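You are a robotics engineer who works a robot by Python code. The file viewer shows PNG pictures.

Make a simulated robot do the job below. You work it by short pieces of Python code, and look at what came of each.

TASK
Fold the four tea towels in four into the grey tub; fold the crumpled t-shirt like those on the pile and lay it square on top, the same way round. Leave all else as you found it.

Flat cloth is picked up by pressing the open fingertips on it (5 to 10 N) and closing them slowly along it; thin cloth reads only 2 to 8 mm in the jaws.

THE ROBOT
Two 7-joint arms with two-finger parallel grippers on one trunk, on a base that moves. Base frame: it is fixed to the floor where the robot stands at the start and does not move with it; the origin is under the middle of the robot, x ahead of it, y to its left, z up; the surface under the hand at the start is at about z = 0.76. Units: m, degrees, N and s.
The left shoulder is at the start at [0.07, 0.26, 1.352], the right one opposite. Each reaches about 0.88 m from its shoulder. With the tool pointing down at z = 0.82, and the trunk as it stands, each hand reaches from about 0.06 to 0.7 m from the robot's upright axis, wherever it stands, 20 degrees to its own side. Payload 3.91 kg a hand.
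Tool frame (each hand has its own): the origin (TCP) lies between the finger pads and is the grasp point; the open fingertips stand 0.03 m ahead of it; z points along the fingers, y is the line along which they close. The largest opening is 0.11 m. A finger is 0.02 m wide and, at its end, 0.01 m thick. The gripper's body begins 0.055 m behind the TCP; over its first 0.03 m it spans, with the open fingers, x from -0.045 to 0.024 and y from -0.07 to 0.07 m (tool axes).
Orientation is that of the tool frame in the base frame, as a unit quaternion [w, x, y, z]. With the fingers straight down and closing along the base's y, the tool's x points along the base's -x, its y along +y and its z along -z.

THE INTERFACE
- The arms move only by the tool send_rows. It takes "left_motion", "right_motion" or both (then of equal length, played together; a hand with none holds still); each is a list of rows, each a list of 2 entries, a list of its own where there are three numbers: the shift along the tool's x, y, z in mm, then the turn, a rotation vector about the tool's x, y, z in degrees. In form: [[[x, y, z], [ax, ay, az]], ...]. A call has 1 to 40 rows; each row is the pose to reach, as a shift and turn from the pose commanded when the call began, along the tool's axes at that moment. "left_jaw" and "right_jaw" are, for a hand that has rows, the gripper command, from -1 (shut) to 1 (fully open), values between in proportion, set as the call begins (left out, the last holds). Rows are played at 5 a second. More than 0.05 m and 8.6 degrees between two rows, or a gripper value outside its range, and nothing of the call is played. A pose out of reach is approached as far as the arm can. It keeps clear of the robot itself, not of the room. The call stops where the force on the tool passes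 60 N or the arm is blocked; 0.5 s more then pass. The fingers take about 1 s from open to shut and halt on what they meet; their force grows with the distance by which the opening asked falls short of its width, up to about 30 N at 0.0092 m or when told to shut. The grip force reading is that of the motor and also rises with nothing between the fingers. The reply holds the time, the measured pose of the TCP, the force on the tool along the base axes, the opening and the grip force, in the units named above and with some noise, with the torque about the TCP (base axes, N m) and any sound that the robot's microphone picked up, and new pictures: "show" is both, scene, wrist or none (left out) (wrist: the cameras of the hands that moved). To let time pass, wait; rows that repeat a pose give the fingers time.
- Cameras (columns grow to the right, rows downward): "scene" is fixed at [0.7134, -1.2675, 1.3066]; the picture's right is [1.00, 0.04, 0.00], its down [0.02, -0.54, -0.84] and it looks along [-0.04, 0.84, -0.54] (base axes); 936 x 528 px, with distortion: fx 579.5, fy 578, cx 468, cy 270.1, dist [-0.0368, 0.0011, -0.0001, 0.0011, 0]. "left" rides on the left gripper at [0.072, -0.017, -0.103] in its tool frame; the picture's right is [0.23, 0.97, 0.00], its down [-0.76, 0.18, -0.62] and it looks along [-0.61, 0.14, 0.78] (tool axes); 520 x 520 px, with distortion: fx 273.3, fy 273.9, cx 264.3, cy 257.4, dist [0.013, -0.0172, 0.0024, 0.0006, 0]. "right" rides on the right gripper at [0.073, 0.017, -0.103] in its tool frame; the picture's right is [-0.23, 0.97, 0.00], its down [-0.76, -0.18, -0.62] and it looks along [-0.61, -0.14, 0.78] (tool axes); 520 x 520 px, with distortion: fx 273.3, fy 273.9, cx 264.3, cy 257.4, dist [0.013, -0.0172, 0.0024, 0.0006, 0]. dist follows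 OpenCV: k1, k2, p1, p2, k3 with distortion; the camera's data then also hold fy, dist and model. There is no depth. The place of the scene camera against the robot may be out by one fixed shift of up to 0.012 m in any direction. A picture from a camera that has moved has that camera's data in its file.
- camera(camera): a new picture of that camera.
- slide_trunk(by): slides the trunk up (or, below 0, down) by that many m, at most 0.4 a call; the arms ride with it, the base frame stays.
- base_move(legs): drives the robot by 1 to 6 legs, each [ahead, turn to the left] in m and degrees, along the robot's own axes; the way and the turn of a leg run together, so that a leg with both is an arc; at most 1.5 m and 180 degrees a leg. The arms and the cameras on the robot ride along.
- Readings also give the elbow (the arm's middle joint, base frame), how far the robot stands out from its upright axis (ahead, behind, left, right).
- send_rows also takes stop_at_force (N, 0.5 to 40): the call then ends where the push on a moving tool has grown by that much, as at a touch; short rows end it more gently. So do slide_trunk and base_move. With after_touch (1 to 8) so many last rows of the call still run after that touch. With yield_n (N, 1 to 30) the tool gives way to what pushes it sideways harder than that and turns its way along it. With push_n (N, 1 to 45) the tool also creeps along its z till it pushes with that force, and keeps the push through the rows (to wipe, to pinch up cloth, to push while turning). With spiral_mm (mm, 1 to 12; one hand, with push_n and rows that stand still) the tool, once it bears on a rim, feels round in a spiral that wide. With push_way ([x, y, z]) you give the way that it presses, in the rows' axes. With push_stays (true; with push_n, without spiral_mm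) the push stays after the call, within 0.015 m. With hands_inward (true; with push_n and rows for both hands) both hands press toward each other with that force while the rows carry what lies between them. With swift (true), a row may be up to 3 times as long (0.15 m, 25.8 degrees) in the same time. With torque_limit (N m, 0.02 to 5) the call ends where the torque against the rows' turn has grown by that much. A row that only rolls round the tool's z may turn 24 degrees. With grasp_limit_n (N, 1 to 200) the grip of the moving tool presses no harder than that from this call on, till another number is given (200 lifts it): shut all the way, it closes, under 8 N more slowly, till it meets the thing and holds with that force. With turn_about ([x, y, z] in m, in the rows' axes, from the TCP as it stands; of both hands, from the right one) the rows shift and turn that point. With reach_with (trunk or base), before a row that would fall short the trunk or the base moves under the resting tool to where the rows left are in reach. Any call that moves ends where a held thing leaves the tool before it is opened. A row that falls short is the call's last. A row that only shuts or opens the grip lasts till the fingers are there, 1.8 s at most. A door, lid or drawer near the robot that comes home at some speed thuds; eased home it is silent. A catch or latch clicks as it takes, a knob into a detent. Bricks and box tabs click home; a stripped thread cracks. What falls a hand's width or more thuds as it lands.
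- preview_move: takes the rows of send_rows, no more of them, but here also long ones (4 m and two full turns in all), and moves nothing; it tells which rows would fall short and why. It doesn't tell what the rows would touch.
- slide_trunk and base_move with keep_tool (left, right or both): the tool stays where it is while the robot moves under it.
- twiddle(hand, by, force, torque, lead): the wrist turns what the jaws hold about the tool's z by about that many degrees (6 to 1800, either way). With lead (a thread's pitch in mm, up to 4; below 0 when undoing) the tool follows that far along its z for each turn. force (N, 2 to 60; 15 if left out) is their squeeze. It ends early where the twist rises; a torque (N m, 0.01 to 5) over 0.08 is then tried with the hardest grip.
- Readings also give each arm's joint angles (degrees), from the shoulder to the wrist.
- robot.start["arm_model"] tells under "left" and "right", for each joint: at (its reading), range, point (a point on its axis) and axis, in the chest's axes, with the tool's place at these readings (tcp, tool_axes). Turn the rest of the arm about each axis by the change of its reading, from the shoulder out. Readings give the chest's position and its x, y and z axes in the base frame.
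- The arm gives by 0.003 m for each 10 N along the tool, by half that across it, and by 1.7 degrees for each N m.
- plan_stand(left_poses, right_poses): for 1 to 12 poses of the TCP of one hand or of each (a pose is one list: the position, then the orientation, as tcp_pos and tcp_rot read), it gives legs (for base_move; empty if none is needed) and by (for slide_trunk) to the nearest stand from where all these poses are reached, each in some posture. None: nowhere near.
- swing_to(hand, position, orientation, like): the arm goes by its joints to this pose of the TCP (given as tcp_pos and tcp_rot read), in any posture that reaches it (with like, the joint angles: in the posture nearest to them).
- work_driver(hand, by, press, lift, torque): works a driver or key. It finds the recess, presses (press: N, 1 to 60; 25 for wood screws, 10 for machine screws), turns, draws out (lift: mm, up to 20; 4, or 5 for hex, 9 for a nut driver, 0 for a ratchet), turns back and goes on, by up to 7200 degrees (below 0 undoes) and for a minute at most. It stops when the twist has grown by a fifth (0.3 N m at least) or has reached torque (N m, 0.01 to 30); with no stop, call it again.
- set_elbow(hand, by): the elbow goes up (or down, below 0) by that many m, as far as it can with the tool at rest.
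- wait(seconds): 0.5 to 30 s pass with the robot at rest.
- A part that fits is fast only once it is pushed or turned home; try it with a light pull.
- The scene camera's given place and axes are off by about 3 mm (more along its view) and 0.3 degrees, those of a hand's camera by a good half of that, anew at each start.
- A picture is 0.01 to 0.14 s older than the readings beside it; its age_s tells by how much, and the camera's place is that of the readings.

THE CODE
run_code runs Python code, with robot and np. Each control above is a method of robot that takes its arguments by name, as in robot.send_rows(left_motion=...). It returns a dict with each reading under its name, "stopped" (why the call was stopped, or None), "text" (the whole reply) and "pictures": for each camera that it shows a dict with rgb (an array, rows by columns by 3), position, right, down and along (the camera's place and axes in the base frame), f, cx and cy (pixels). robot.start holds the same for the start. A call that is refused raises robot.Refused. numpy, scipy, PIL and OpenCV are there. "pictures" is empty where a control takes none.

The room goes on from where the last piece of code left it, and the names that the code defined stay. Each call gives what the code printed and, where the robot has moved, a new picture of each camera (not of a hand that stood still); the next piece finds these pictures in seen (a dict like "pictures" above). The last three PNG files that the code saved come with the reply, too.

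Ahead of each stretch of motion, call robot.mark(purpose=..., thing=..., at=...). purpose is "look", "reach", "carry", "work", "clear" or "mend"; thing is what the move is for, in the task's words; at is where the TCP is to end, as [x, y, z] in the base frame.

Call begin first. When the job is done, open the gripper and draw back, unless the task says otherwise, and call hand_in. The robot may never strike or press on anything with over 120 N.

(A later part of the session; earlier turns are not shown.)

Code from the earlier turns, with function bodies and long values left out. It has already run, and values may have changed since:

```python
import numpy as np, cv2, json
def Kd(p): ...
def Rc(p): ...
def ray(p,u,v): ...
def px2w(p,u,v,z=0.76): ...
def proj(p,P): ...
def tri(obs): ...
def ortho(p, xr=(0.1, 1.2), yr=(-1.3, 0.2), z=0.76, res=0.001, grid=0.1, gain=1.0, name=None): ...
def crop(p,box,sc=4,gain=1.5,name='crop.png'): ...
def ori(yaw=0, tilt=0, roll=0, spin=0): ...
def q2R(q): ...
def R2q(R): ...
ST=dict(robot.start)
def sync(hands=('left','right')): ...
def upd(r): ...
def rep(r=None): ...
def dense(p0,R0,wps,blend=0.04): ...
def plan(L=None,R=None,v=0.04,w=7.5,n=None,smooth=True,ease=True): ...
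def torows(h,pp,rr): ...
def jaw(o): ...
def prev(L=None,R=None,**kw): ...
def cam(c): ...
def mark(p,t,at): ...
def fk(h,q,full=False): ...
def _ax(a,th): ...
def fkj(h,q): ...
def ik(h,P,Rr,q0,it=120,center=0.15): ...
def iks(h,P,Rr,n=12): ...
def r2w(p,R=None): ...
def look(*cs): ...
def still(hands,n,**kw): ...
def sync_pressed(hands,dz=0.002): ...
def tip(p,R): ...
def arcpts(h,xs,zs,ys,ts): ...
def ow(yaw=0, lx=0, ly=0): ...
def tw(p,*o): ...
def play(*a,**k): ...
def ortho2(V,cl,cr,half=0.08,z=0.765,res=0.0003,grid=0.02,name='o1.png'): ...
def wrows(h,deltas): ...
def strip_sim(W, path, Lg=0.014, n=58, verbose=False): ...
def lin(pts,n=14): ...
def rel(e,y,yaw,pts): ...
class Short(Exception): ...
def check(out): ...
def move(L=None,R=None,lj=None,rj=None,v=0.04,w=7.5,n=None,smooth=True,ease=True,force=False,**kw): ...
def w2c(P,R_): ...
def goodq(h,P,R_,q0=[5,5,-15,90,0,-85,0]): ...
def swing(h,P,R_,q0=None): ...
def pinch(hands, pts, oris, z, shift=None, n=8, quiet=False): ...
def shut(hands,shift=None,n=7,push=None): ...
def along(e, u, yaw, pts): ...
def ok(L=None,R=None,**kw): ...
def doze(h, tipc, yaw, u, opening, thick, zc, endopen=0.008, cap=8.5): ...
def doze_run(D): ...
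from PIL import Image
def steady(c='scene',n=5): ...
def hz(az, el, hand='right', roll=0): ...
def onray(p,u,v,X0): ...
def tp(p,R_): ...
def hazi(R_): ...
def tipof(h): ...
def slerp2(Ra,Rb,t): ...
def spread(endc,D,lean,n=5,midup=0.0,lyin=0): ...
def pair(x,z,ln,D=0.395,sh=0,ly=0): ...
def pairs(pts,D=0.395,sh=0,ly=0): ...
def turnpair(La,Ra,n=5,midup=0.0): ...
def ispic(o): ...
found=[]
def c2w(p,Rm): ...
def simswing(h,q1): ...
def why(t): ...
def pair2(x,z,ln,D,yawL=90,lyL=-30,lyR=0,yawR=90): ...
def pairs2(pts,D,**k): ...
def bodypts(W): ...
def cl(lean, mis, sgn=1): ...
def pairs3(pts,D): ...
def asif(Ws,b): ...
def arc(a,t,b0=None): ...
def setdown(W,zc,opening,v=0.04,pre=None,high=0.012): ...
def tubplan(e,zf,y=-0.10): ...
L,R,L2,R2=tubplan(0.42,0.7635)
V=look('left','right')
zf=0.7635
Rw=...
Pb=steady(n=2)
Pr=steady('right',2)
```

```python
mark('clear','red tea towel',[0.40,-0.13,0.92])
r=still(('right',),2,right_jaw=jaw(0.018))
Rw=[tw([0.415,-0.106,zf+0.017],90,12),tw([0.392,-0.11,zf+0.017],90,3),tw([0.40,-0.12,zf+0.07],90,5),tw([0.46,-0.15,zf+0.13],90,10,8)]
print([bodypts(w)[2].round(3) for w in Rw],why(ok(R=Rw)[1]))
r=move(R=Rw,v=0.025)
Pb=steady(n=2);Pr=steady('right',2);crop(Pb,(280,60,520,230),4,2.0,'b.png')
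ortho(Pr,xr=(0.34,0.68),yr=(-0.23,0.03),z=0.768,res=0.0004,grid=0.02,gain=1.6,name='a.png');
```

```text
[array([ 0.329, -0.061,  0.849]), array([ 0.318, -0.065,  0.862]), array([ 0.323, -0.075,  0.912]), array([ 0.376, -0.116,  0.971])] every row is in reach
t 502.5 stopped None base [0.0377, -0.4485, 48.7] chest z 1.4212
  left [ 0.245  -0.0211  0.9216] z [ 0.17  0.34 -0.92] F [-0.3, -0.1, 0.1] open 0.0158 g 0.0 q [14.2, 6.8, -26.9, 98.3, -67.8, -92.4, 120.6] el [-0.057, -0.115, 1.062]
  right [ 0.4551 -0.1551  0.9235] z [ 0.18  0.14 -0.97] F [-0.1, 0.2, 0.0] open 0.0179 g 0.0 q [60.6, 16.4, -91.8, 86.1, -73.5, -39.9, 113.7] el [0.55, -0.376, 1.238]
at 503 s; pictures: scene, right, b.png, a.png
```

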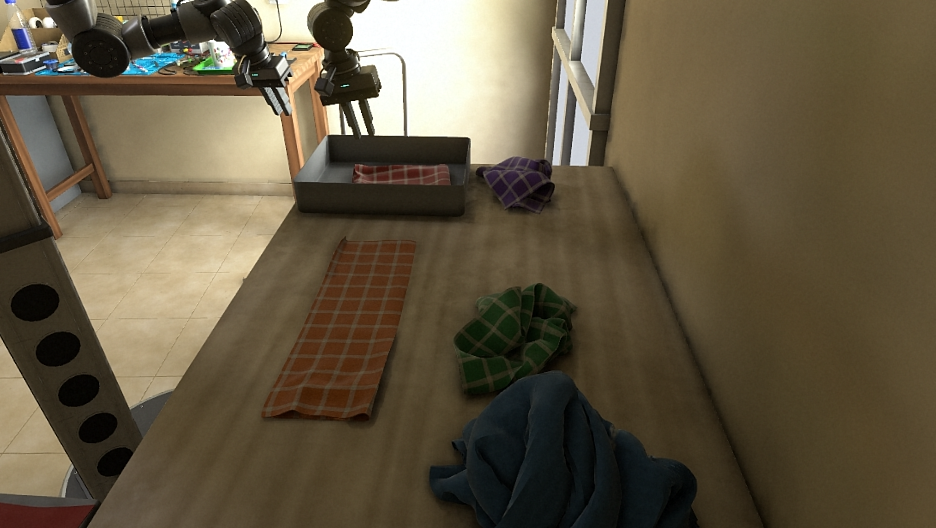

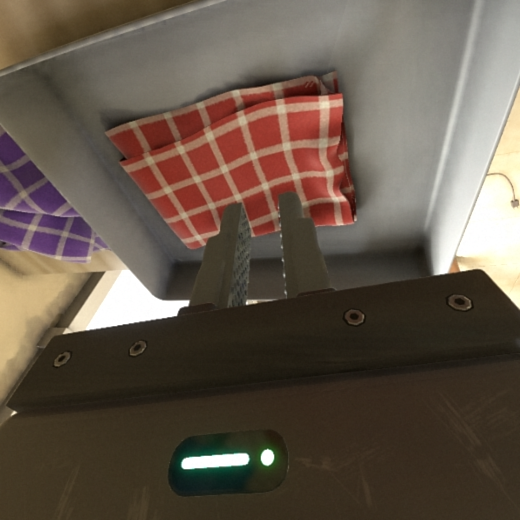

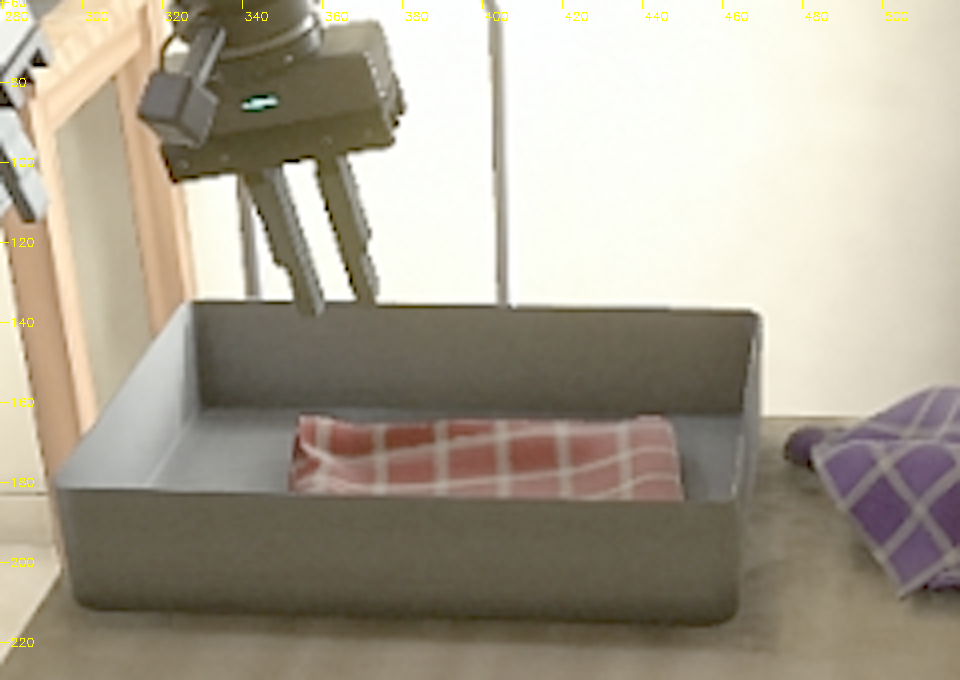

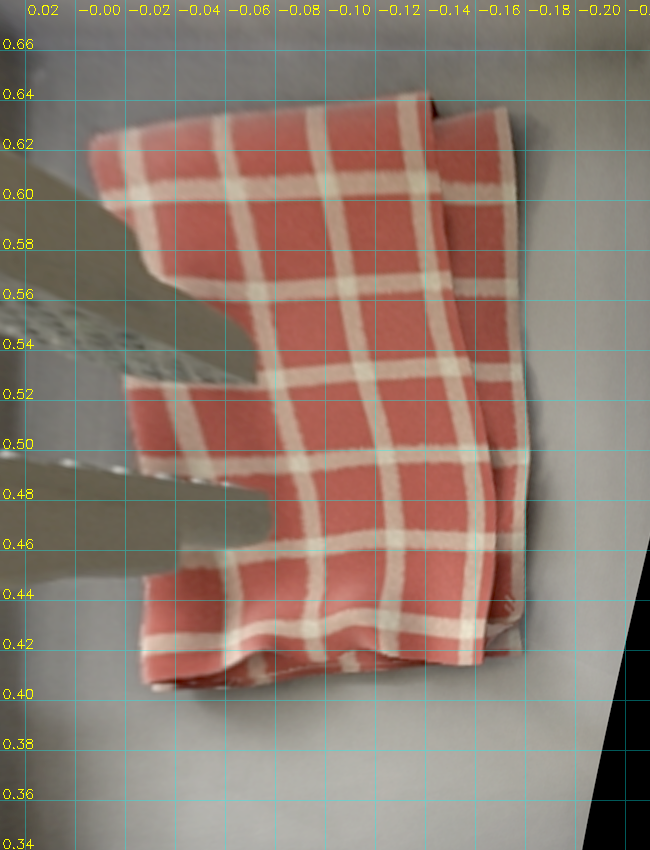

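```python
mark('reach','both ends of the orange tea towel',[0.511,-0.359,0.83])
r=upd(robot.base_move(legs=[[0,-40]]));sync();print(ST['robot x, y, heading'],tipof('left'),tipof('right'))
Lw=[tw([0.505,-0.33,0.86],10,3,0),tw([0.511,-0.358,0.805],0,0,-3)];Rw=[tw([0.52,-0.70,0.87],15,5,0),tw([0.511,-0.766,0.805],0,0,3)]
print(why(ok(L=Lw,R=Rw)[1]))
r=move(L=Lw,R=Rw,lj=0.04,rj=0.04)
V={'left':steady('left',2),'right':steady('right',2)};Pb=steady(n=2)
a=ortho(V['left'],xr=(0.40,0.62),yr=(-0.50,-0.30),z=0.763,res=0.0003,grid=0.02,gain=1.8)
b=ortho(V['right'],xr=(0.40,0.62),yr=(-0.82,-0.62),z=0.763,res=0.0003,grid=0.02,gain=1.8)
Image.fromarray(np.hstack([a,b])).save('a.png')
```

```text
[0.035, -0.4465, 8.7] [ 0.48240297 -0.24881288  0.89335918] [ 0.55348932 -0.49092804  0.89335618]
every row is in reach
t 507.9 stopped None base [0.035, -0.4465, 8.7] chest z 1.4215
  left [ 0.5108 -0.3577  0.835 ] z [ 0.   -0.05 -1.  ] F [-0.4, 0.4, -0.1] open 0.0397 g 0.1 q [29.4, -5.6, -32.1, 53.4, -54.8, -73.2, 75.6] el [0.279, -0.202, 1.108]
  right [ 0.5108 -0.7683  0.8349] z [ 0.    0.05 -1.  ] F [0.1, 0.4, 0.1] open 0.0399 g 0.1 q [45.9, 49.1, -86.6, 82.0, -52.3, -20.0, 122.8] el [0.381, -0.928, 1.234]
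at 508 s; pictures: scene, right, left, a.png
```

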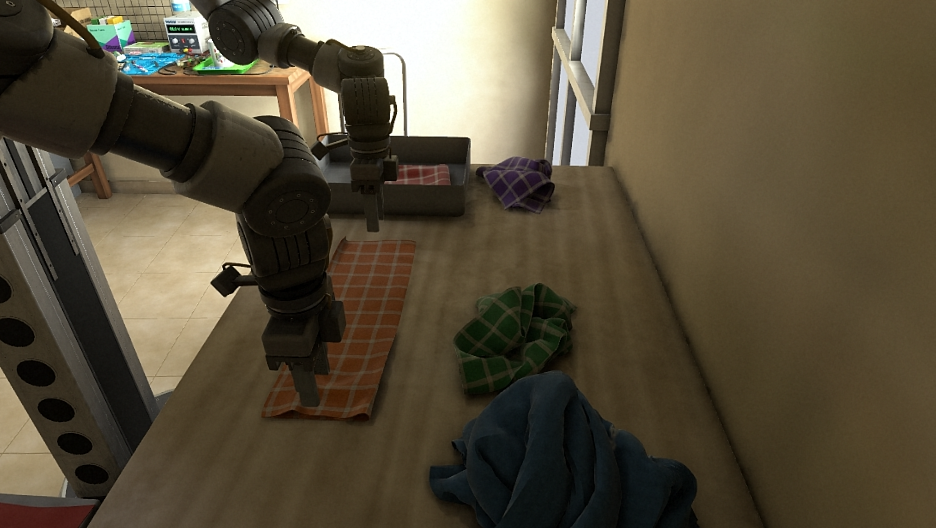

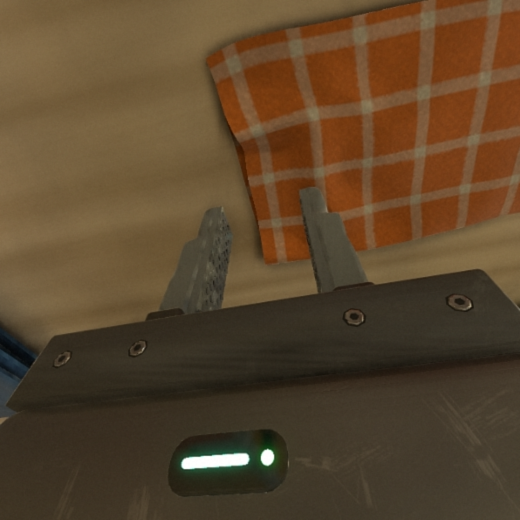

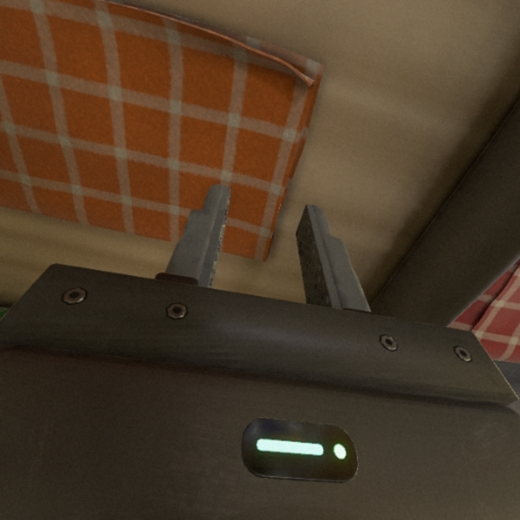

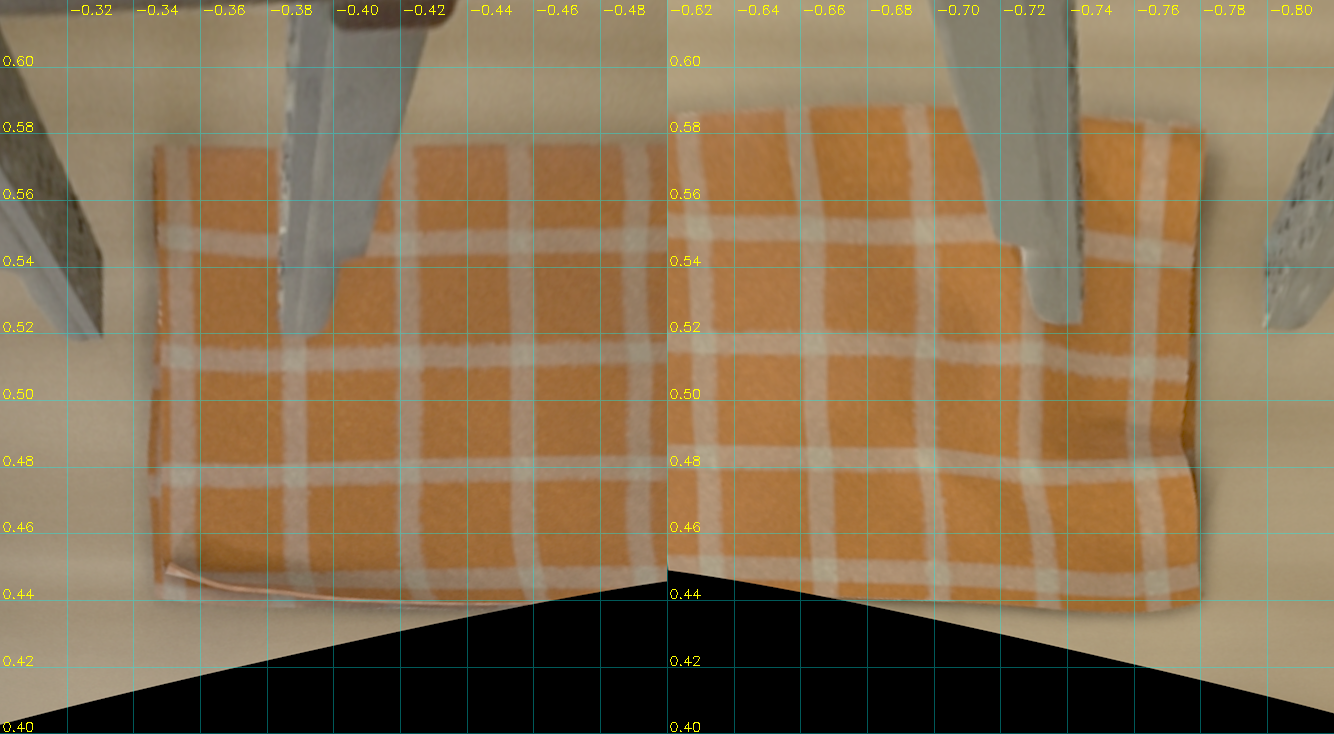

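```python
W={'left':((0.504,-0.360),0,(0,-1),0.003),'right':((0.504,-0.7645),0,(0,1),0.0024)}
mark('reach','both ends of the orange tea towel',[0.504,-0.36,0.79])
o=setdown(W,{'left':0.7878,'right':0.7876},0.04)
```

```text
down left z 0.7915 Fz 8.1 centre of pressure toward inner finger -0.033 lean 3.4
  down right z 0.7916 Fz 9.8 centre of pressure toward inner finger -0.025 lean 2.7
at 510 s; pictures: scene, right, left
```

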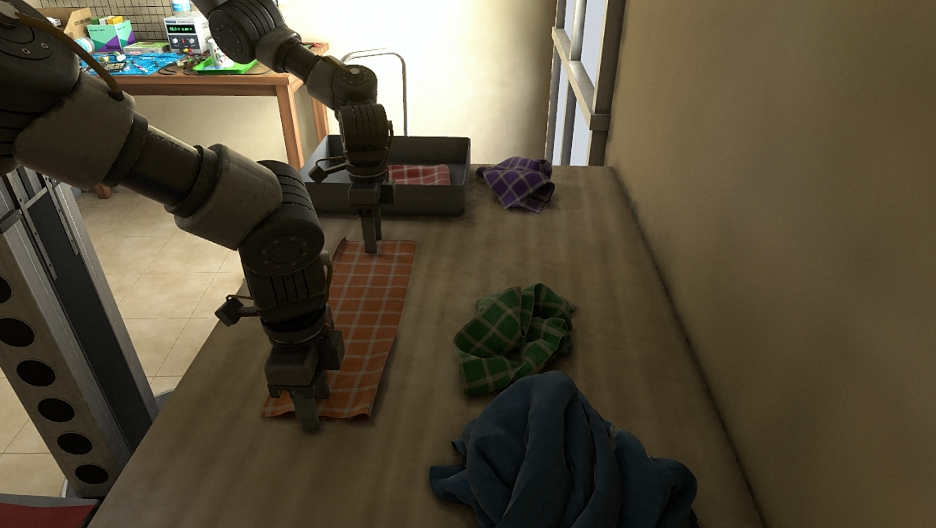

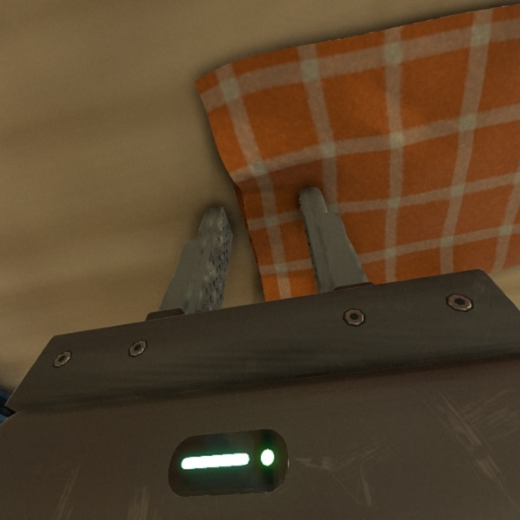

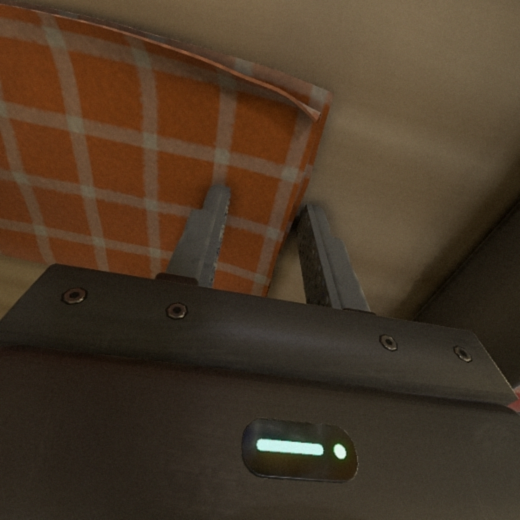

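```python
r=doze_run({'left':doze('left',W['left'][0],0,(0,-1),0.04,0.0026,0.7878,0.005),'right':doze('right',W['right'][0],0,(0,1),0.04,0.0022,0.7878,0.005)})
a,b_=tipof('left'),tipof('right');print(a,b_)
mark('carry','orange tea towel to the tub',[a[0],a[1],0.87])
r=move(L=[tw([a[0],a[1]-0.003,0.84],3,5,-12)],R=[tw([b_[0]+0.008,b_[1]+0.003,0.84],3,5,12)],lj=0,rj=0,grasp_limit_n=200,v=0.03)
Pb=steady(n=2);crop(Pb,(220,190,440,430),4,2.0,'a.png');
```

```text
shut {'left': (0.0072, 29.7, 12.9), 'right': (0.008, 23.4, 12.8)}
[ 0.504      -0.3775      0.75812952] [ 0.504      -0.747       0.75811755]
t 514.3 stopped None base [0.035, -0.4465, 8.7] chest z 1.4205
  left [ 0.5009 -0.3747  0.8699] z [ 0.09 -0.21 -0.97] F [0.0, 0.6, -0.2] open 0.0027 g 30.2 q [23.3, -5.2, -23.9, 67.7, -65.5, -73.2, 84.0] el [0.246, -0.2, 1.087]
  right [ 0.5091 -0.7509  0.8698] z [ 0.09  0.2  -0.98] F [0.1, 0.3, -0.1] open 0.0027 g 7.6 q [44.3, 55.8, -84.0, 92.7, -44.9, -18.4, 119.4] el [0.359, -0.962, 1.252]
at 514 s; pictures: scene, right, left, a.png
```

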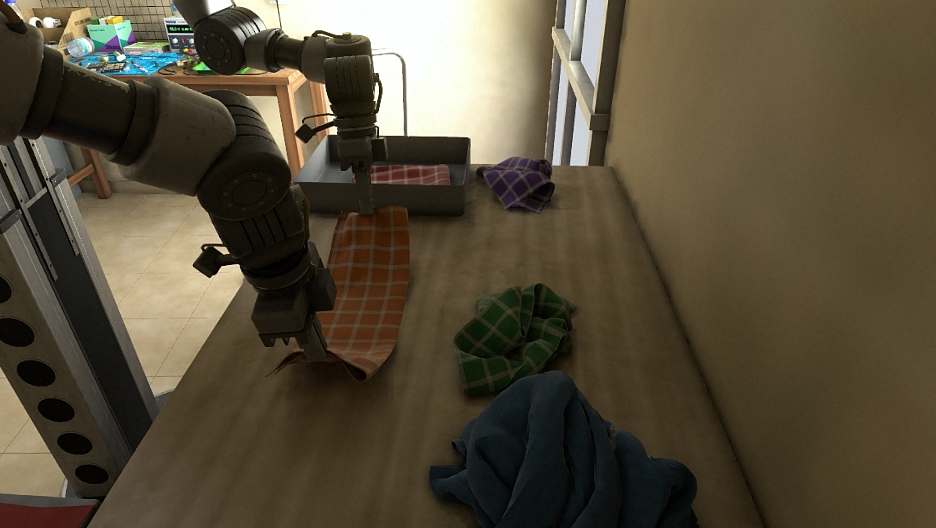

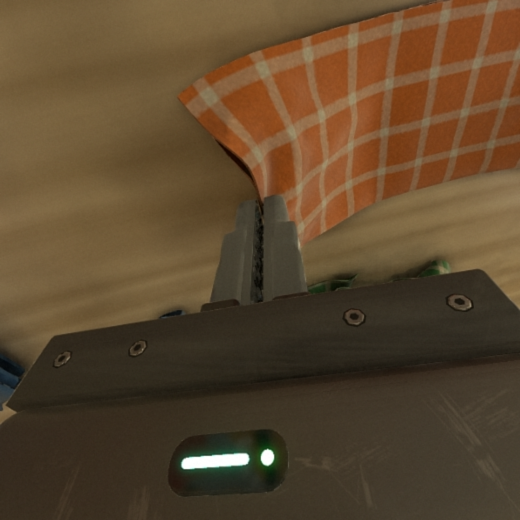

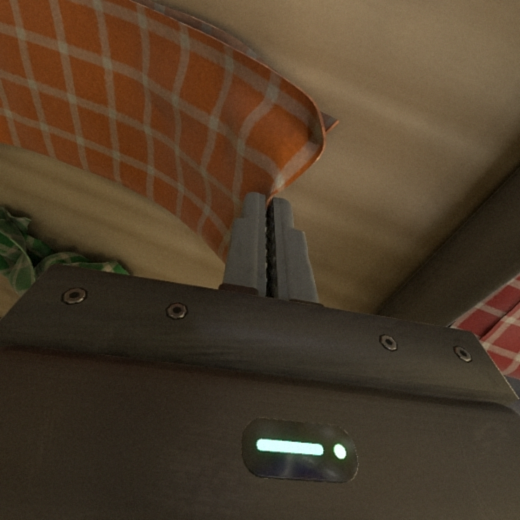

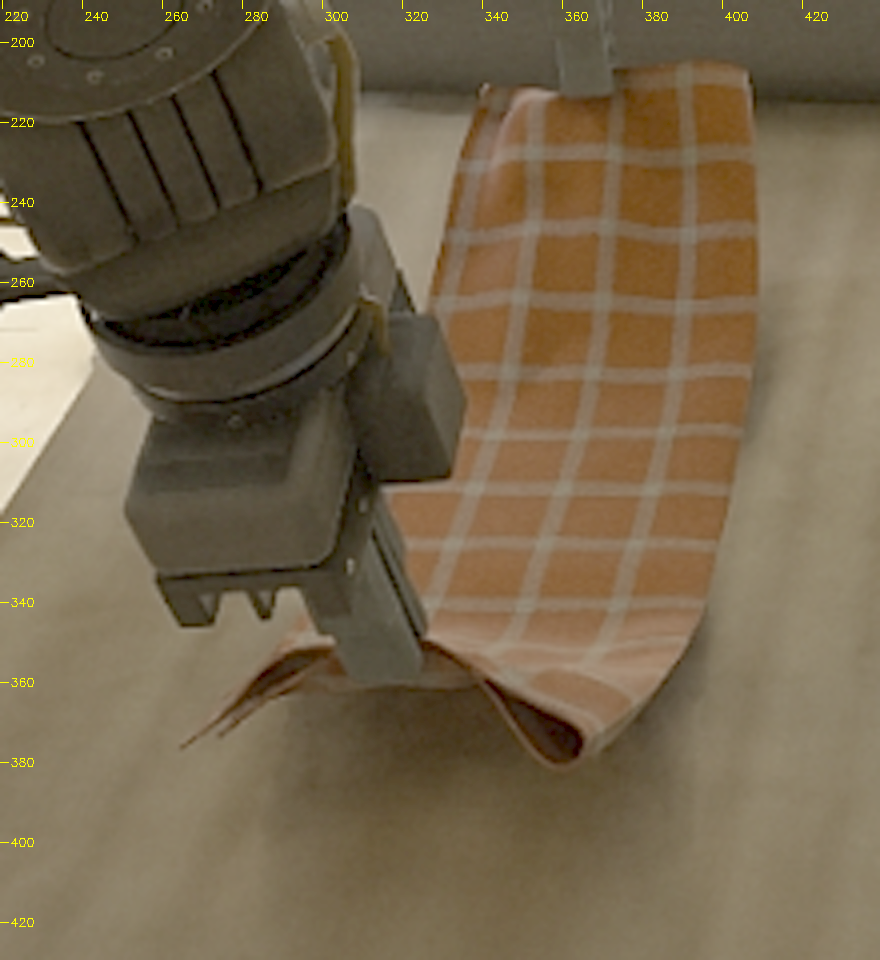

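```python
def totub(e,zf,leg,y=-0.10):
    b=arc(*leg);L,R,L2,R2=tubplan(e,zf,y);L[0]=tw([e-0.025,y,0.935],90,22,12)
    for mu in (0.015,0.0):
        Lw,Rw=turnpair(asif(L[:1],b)[0],asif(R[:1],b)[0],n=4,midup=mu)
        o,t=ok(L=Lw+asif(L[1:]+L2+L2[-1:]*4,b),R=Rw+asif(R[1:]+R[-1:]*3+R2,b))
        if o: break
    print(why(t));return o,Lw,Rw,L,R,L2,R2
o,Lw,Rw,L,R,L2,R2=totub(0.417,0.774,(0,40))
assert o
r=move(L=Lw,R=Rw,v=0.035,quiet=True)
r=upd(robot.base_move(legs=[[0,40]]));sync();print(ST['robot x, y, heading'],tipof('left'),tipof('right'))
mark('carry','orange tea towel into the tub',L[-1][0])
r=move(L=L[1:],R=R[1:],v=0.025)
Pb=steady(n=2);V=look('left','right');crop(Pb,(280,40,560,240),4,2.0,'b.png');
```

```text
every row is in reach
[0.0362, -0.451, 49.3] [ 0.39149718 -0.10324409  0.93549378] [ 0.75131647 -0.10298405  0.98981835]
t 522.6 stopped None base [0.0362, -0.4511, 49.3] chest z 1.4211
  left [ 0.4247 -0.0993  0.8138] z [ 0.34  0.   -0.94] F [-0.1, 0.6, 0.7] open 0.0025 g 30.1 q [29.5, -8.3, -44.8, 47.3, -25.6, -50.6, 110.4] el [0.078, -0.123, 1.109]
  right [ 0.693  -0.1023  1.0039] z [ 0.14  0.09 -0.99] F [0.0, 0.3, -0.3] open 0.0027 g 7.7 q [76.3, 13.6, -94.3, 35.2, -67.1, -7.6, 70.0] el [0.563, -0.332, 1.33]
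at 523 s; pictures: scene, right, left, b.png
```

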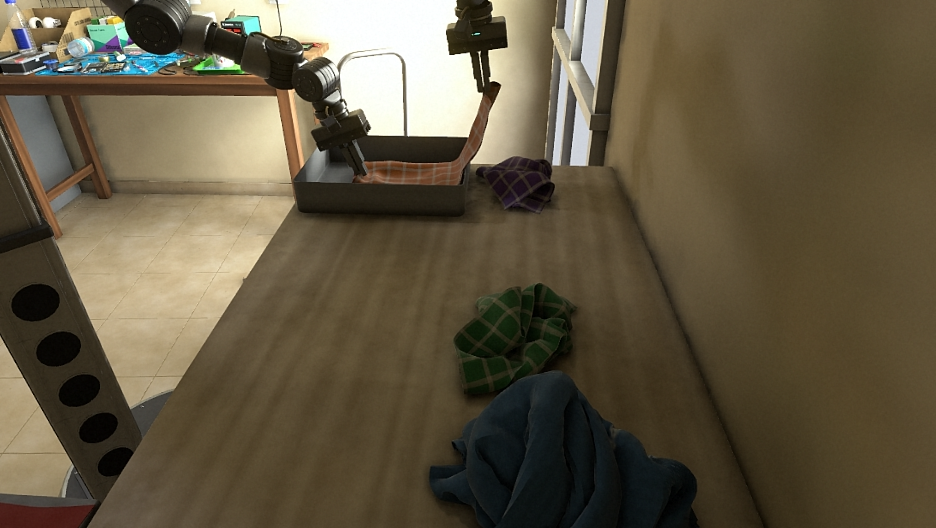

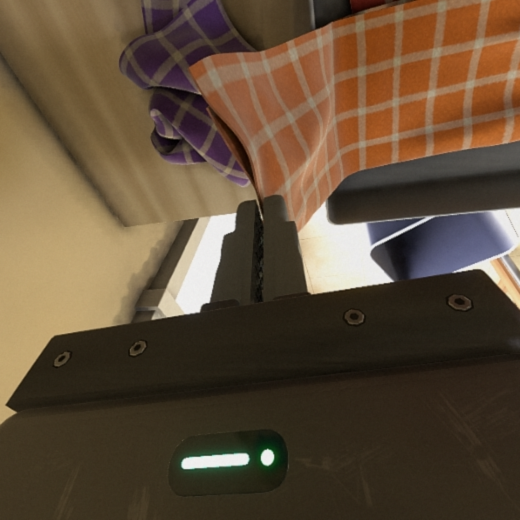

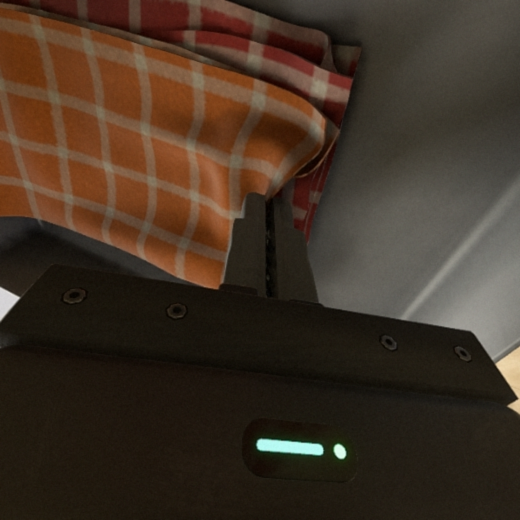

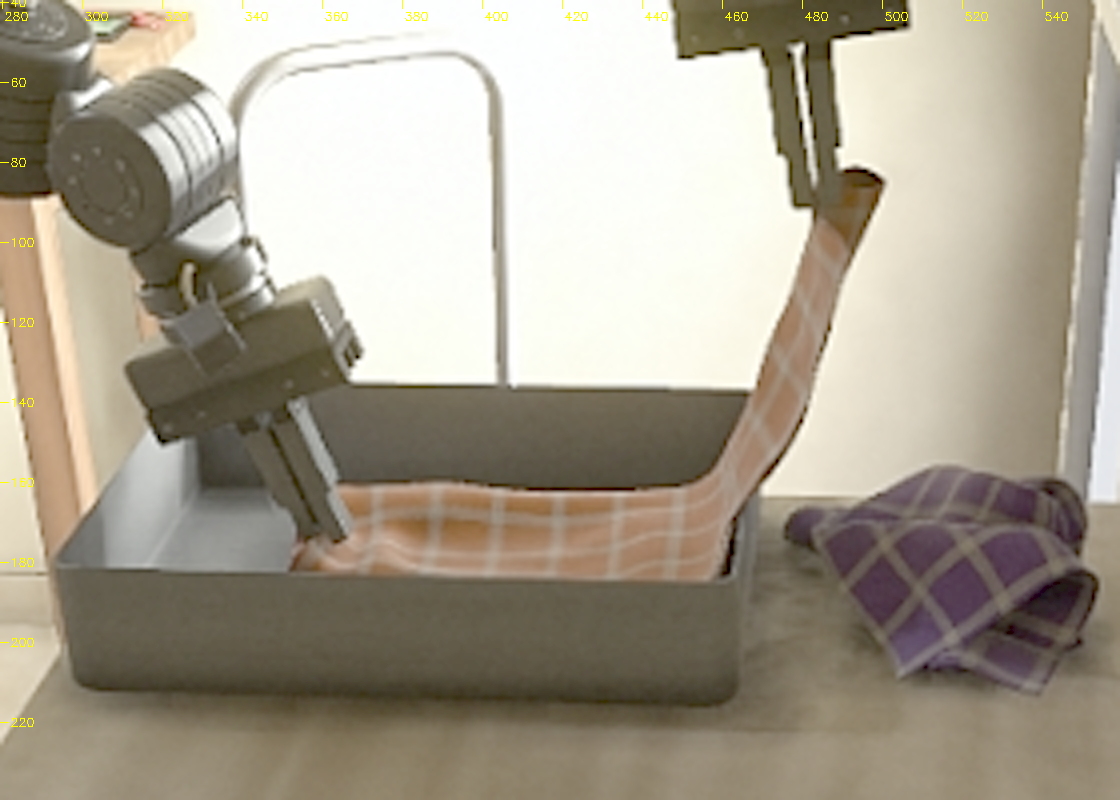

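```python
mark('clear','orange tea towel',L2[-1][0])
r=still(('left',),2,left_jaw=jaw(0.016))
r=move(L=L2,v=0.04,quiet=True)
e=0.417;zf=0.774;y=-0.10
Rw=[tw([e+0.245,y,zf+0.175],90,18),tw([e+0.16,y,zf+0.14],90,32),tw([e+0.095,y,zf+0.088],90,44)]
mark('work','orange tea towel, second fold',R2[-1][0])
r=move(R=Rw,v=0.025)
Pb=steady(n=2);Pr=steady('right',2);crop(Pb,(280,60,520,230),4,2.0,'b.png')
ortho(Pr,xr=(0.34,0.66),yr=(-0.23,0.03),z=0.777,res=0.0004,grid=0.02,gain=1.6,name='a.png');
```

```text
t 528.5 stopped None base [0.0362, -0.4511, 49.3] chest z 1.421
  left [ 0.2416 -0.0195  0.9318] z [ 0.17  0.34 -0.93] F [-0.2, 0.0, 0.0] open 0.0156 g 0.1 q [11.3, 7.0, -26.4, 102.5, -52.5, -94.1, 104.7] el [-0.07, -0.128, 1.057]
  right [ 0.4903 -0.0996  0.8843] z [ 0.7   0.   -0.72] F [0.0, 0.3, 0.1] open 0.0029 g 8.4 q [57.6, -10.2, -106.9, 41.1, -73.2, -56.1, 109.8] el [0.408, -0.274, 1.217]
at 529 s; pictures: scene, right, left, b.png, a.png
```

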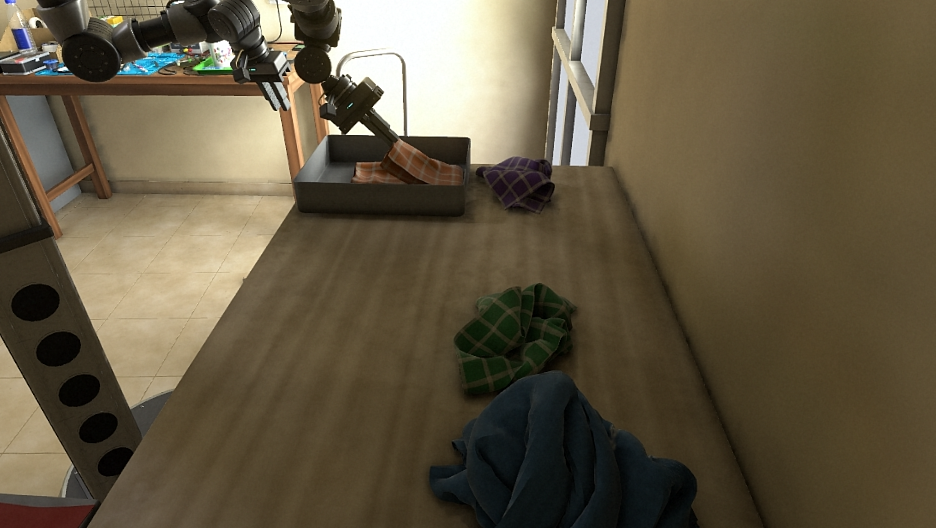

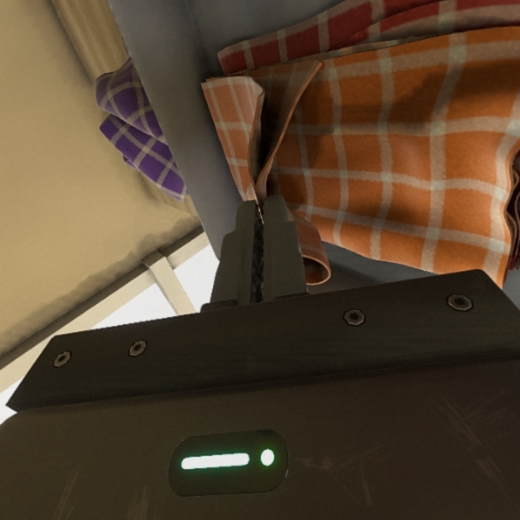

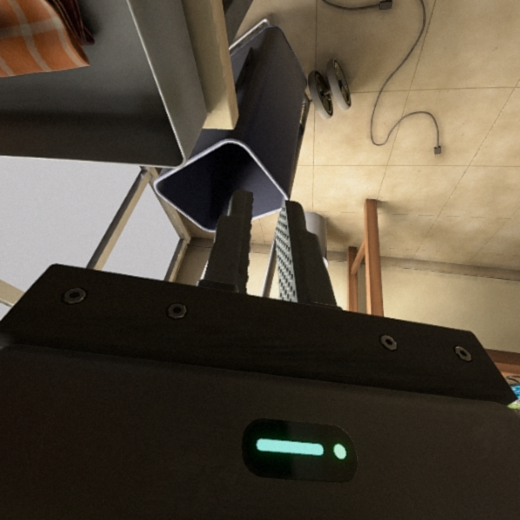

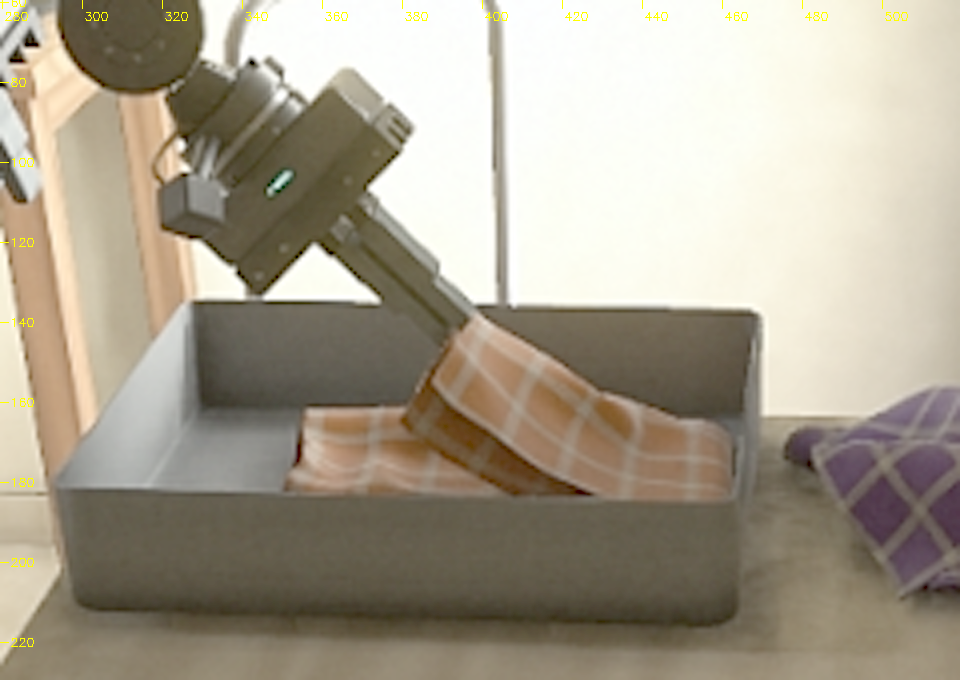

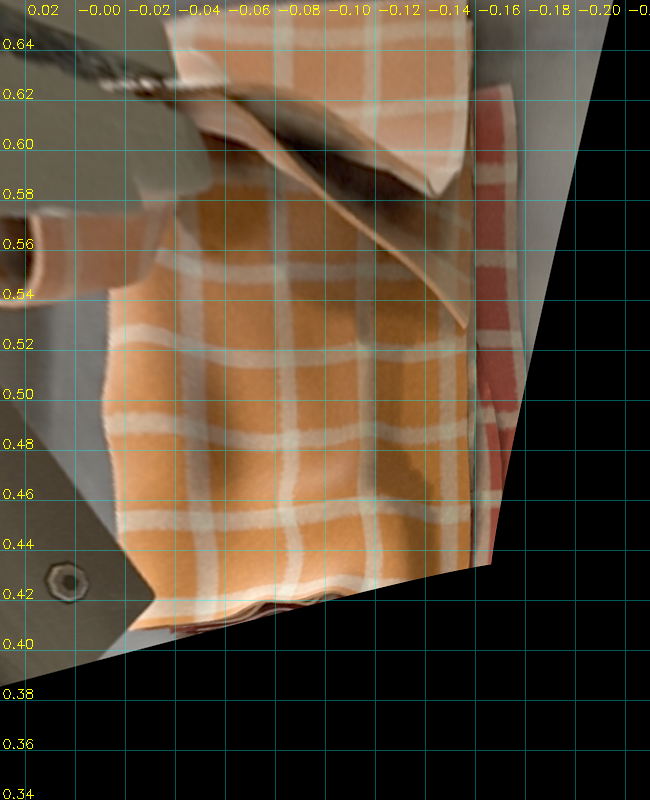

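```python
def finishfold(xe,y,zf):
    Rw=[tw([xe+0.047,y,zf+0.058],90,38),tw([xe+0.016,y,zf+0.034],90,29),tw([xe,y,zf+0.021],90,23)]
    print([bodypts(w)[2].round(3) for w in Rw])
    move(R=Rw,v=0.02,quiet=True)
    Pm=cam('right')
    still(('right',),2,right_jaw=jaw(0.018))
    Rw=[tw([xe-0.016,y-0.004,zf+0.018],90,13),tw([xe-0.034,y-0.008,zf+0.02],90,4),tw([xe-0.025,y-0.02,zf+0.07],90,5),tw([0.46,-0.15,0.90],90,10,8)]
    move(R=Rw,v=0.028)
    Pb=steady(n=2);Pr=steady('right',2);crop(Pb,(280,60,520,230),4,2.0,'b.png')
    ortho(Pr,xr=(0.34,0.68),yr=(-0.23,0.03),z=zf+0.008,res=0.0004,grid=0.02,gain=1.6,name='a.png')
finishfold(0.424,-0.096,0.775)
```

```text
[array([ 0.364, -0.051,  0.857]), array([ 0.338, -0.051,  0.849]), array([ 0.326, -0.051,  0.847])]
t 534.0 stopped None base [0.0362, -0.4511, 49.3] chest z 1.4215
  left [ 0.2419 -0.0196  0.9318] z [ 0.17  0.34 -0.93] F [-0.2, 0.0, 0.2] open 0.0156 g 0.0 q [11.3, 7.1, -26.6, 102.4, -52.5, -94.0, 104.9] el [-0.071, -0.127, 1.057]
  right [ 0.4541 -0.1543  0.9289] z [ 0.18  0.13 -0.97] F [-0.1, 0.3, 0.0] open 0.0179 g 0.0 q [63.7, 15.9, -96.4, 87.3, -72.2, -37.2, 117.2] el [0.554, -0.366, 1.254]
at 534 s; pictures: scene, right, b.png, a.png
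```

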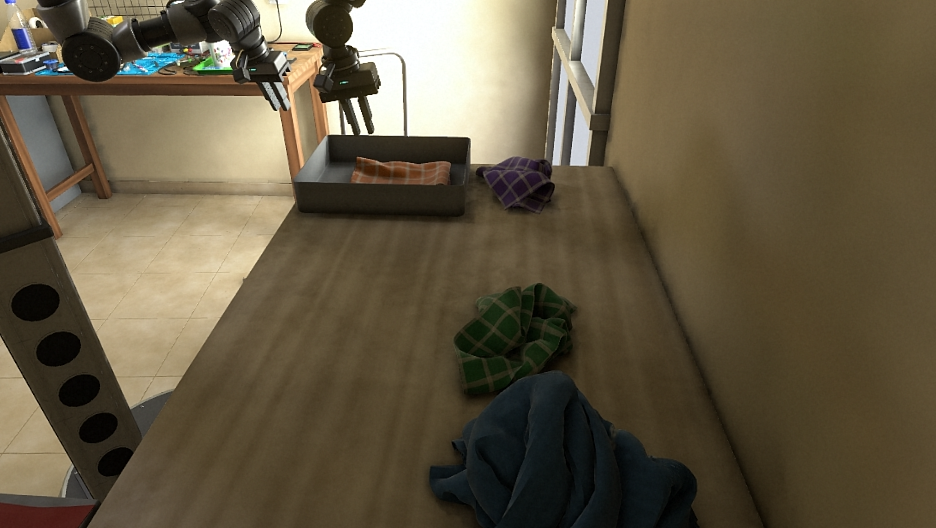

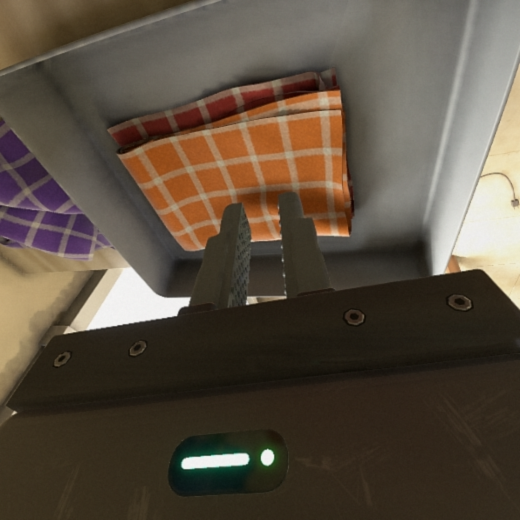

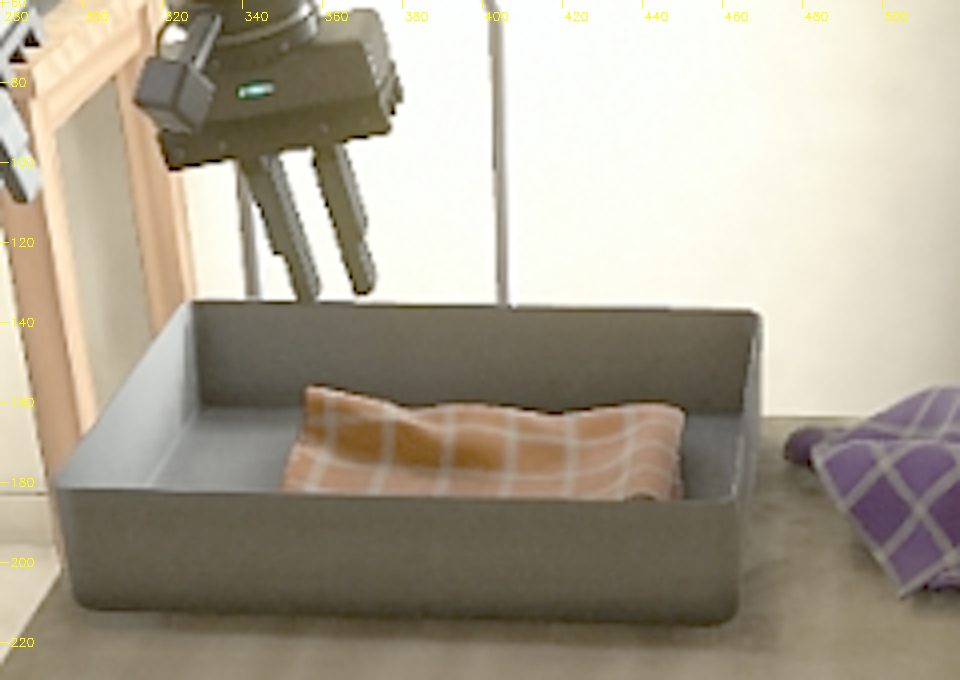

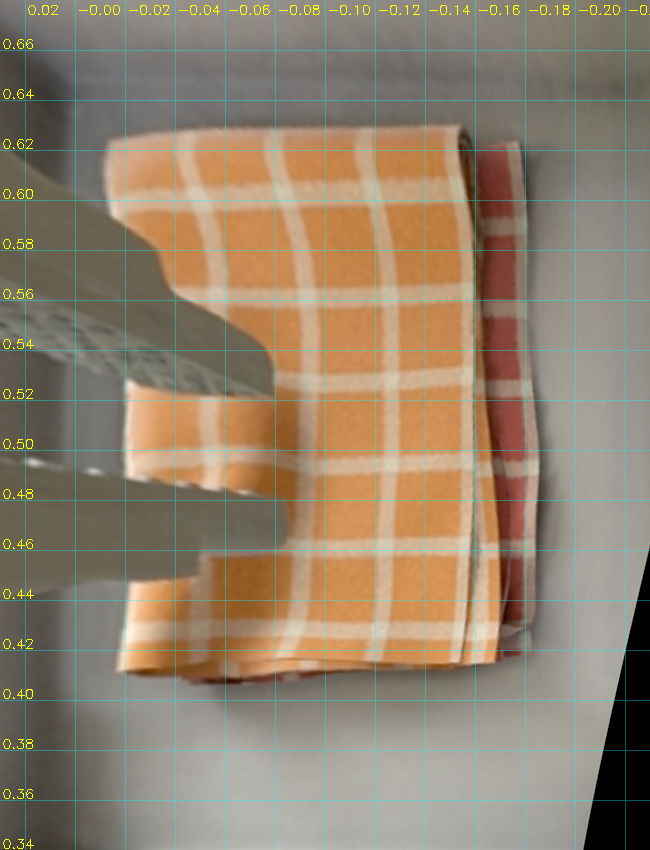

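```python
Pb=steady(n=6)
crop(Pb,(465,145,565,220),10,2.0,'a.png');crop(Pb,(445,275,590,400),7,2.2,'b.png')
for k,o in found:
    if o['position'][0]>0.2 and 'scene' not in k:
        for nm,pt in (('purple',[0.77,-0.10,0.78]),('green',[0.76,-0.62,0.78])):
            uv=proj(o,pt)[0]
            if 20<uv[0]<500 and 20<uv[1]<280 and o['rgb'].shape[1]==520: print(k,nm,np.round(o['position'],2),uv.round(0))
```

```text
seen.right green [ 0.32 -0.84  0.94] [142. 243.]
S0.right purple [ 0.45 -0.28  1.12] [423. 256.]
P.left purple [ 0.49 -0.39  1.42] [445. 112.]
P.left green [ 0.49 -0.39  1.42] [231. 206.]
P.right green [ 0.38 -0.8   0.92] [162. 226.]
P1.right purple [ 0.45 -0.28  1.19] [406. 232.]
P1.right green [ 0.45 -0.28  1.19] [137. 277.]
P1.left purple [0.45 0.1  1.07] [ 77. 278.]
P2.left purple [ 0.48 -0.04  1.16] [294.  69.]
P3.left purple [ 0.35 -0.15  1.16] [444. 115.]
P3.left green [ 0.35 -0.15  1.16] [194. 169.]
P6.left purple [ 0.25 -0.05  1.16] [403. 160.]
P6.left green [ 0.25 -0.05  1.16] [209. 199.]
P8.left green [ 0.34 -0.52  1.16] [282. 134.]
P9.left purple [ 0.59 -0.36  1.16] [491.  35.]
V.right green [ 0.32 -0.84  0.94] [142. 243.]
RED0 purple [0.42 0.03 1.05] [466. 222.]
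Lc purple [ 0.63 -0.35  1.08] [430. 231.]
at 534 s; pictures: a.png, b.png
```

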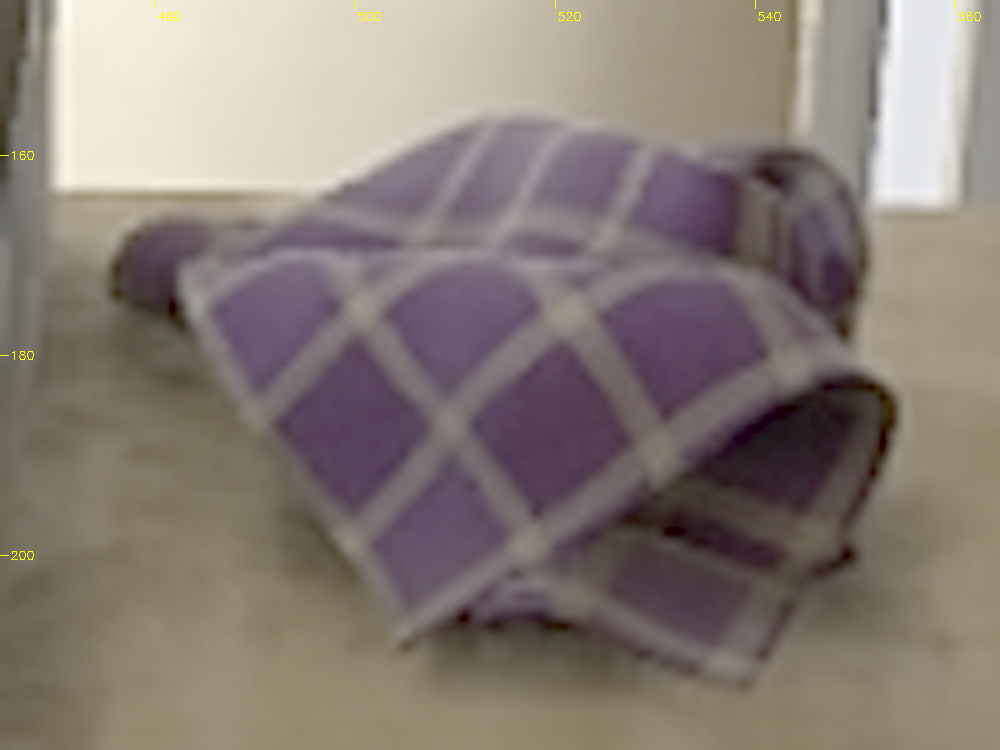

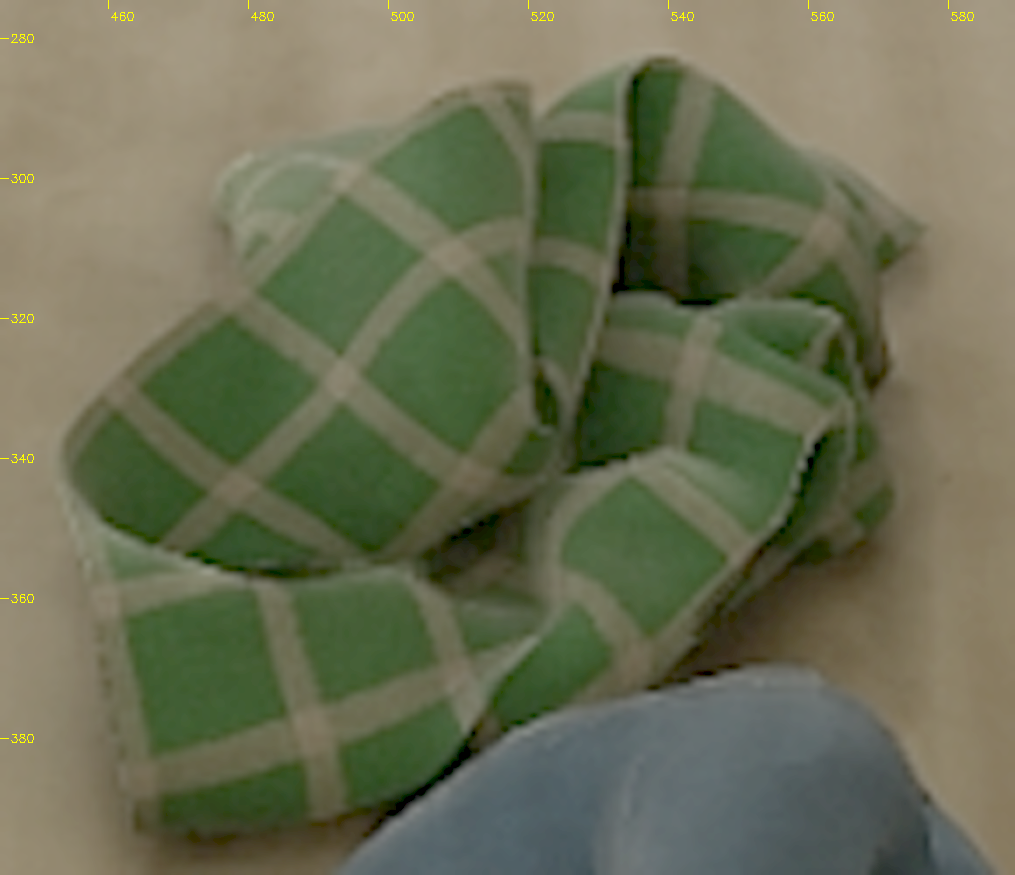

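```python
F=dict(found)
a=ortho(F['P2.left'],xr=(0.64,0.92),yr=(-0.26,0.08),z=0.775,res=0.0005,grid=0.05,gain=1.8)
b=ortho(F['Lc'],xr=(0.64,0.92),yr=(-0.26,0.08),z=0.775,res=0.0005,grid=0.05,gain=1.8)
c_=ortho(F['P3.left'],xr=(0.64,0.92),yr=(-0.26,0.08),z=0.775,res=0.0005,grid=0.05,gain=1.8)
d_=ortho(F['P.left'],xr=(0.64,0.92),yr=(-0.26,0.08),z=0.775,res=0.0005,grid=0.05,gain=1.8)
Image.fromarray(np.vstack([np.hstack([a,b]),np.hstack([c_,d_])])).save('a.png')
a=ortho(F['P8.left'],xr=(0.62,0.90),yr=(-0.78,-0.44),z=0.775,res=0.0005,grid=0.05,gain=1.8)
b=ortho(Pb,xr=(0.62,0.90),yr=(-0.78,-0.44),z=0.775,res=0.0005,grid=0.05,gain=2.2)
Image.fromarray(np.hstack([a,b])).save('b.png')
```

```text
at 534 s; pictures: a.png, b.png
```

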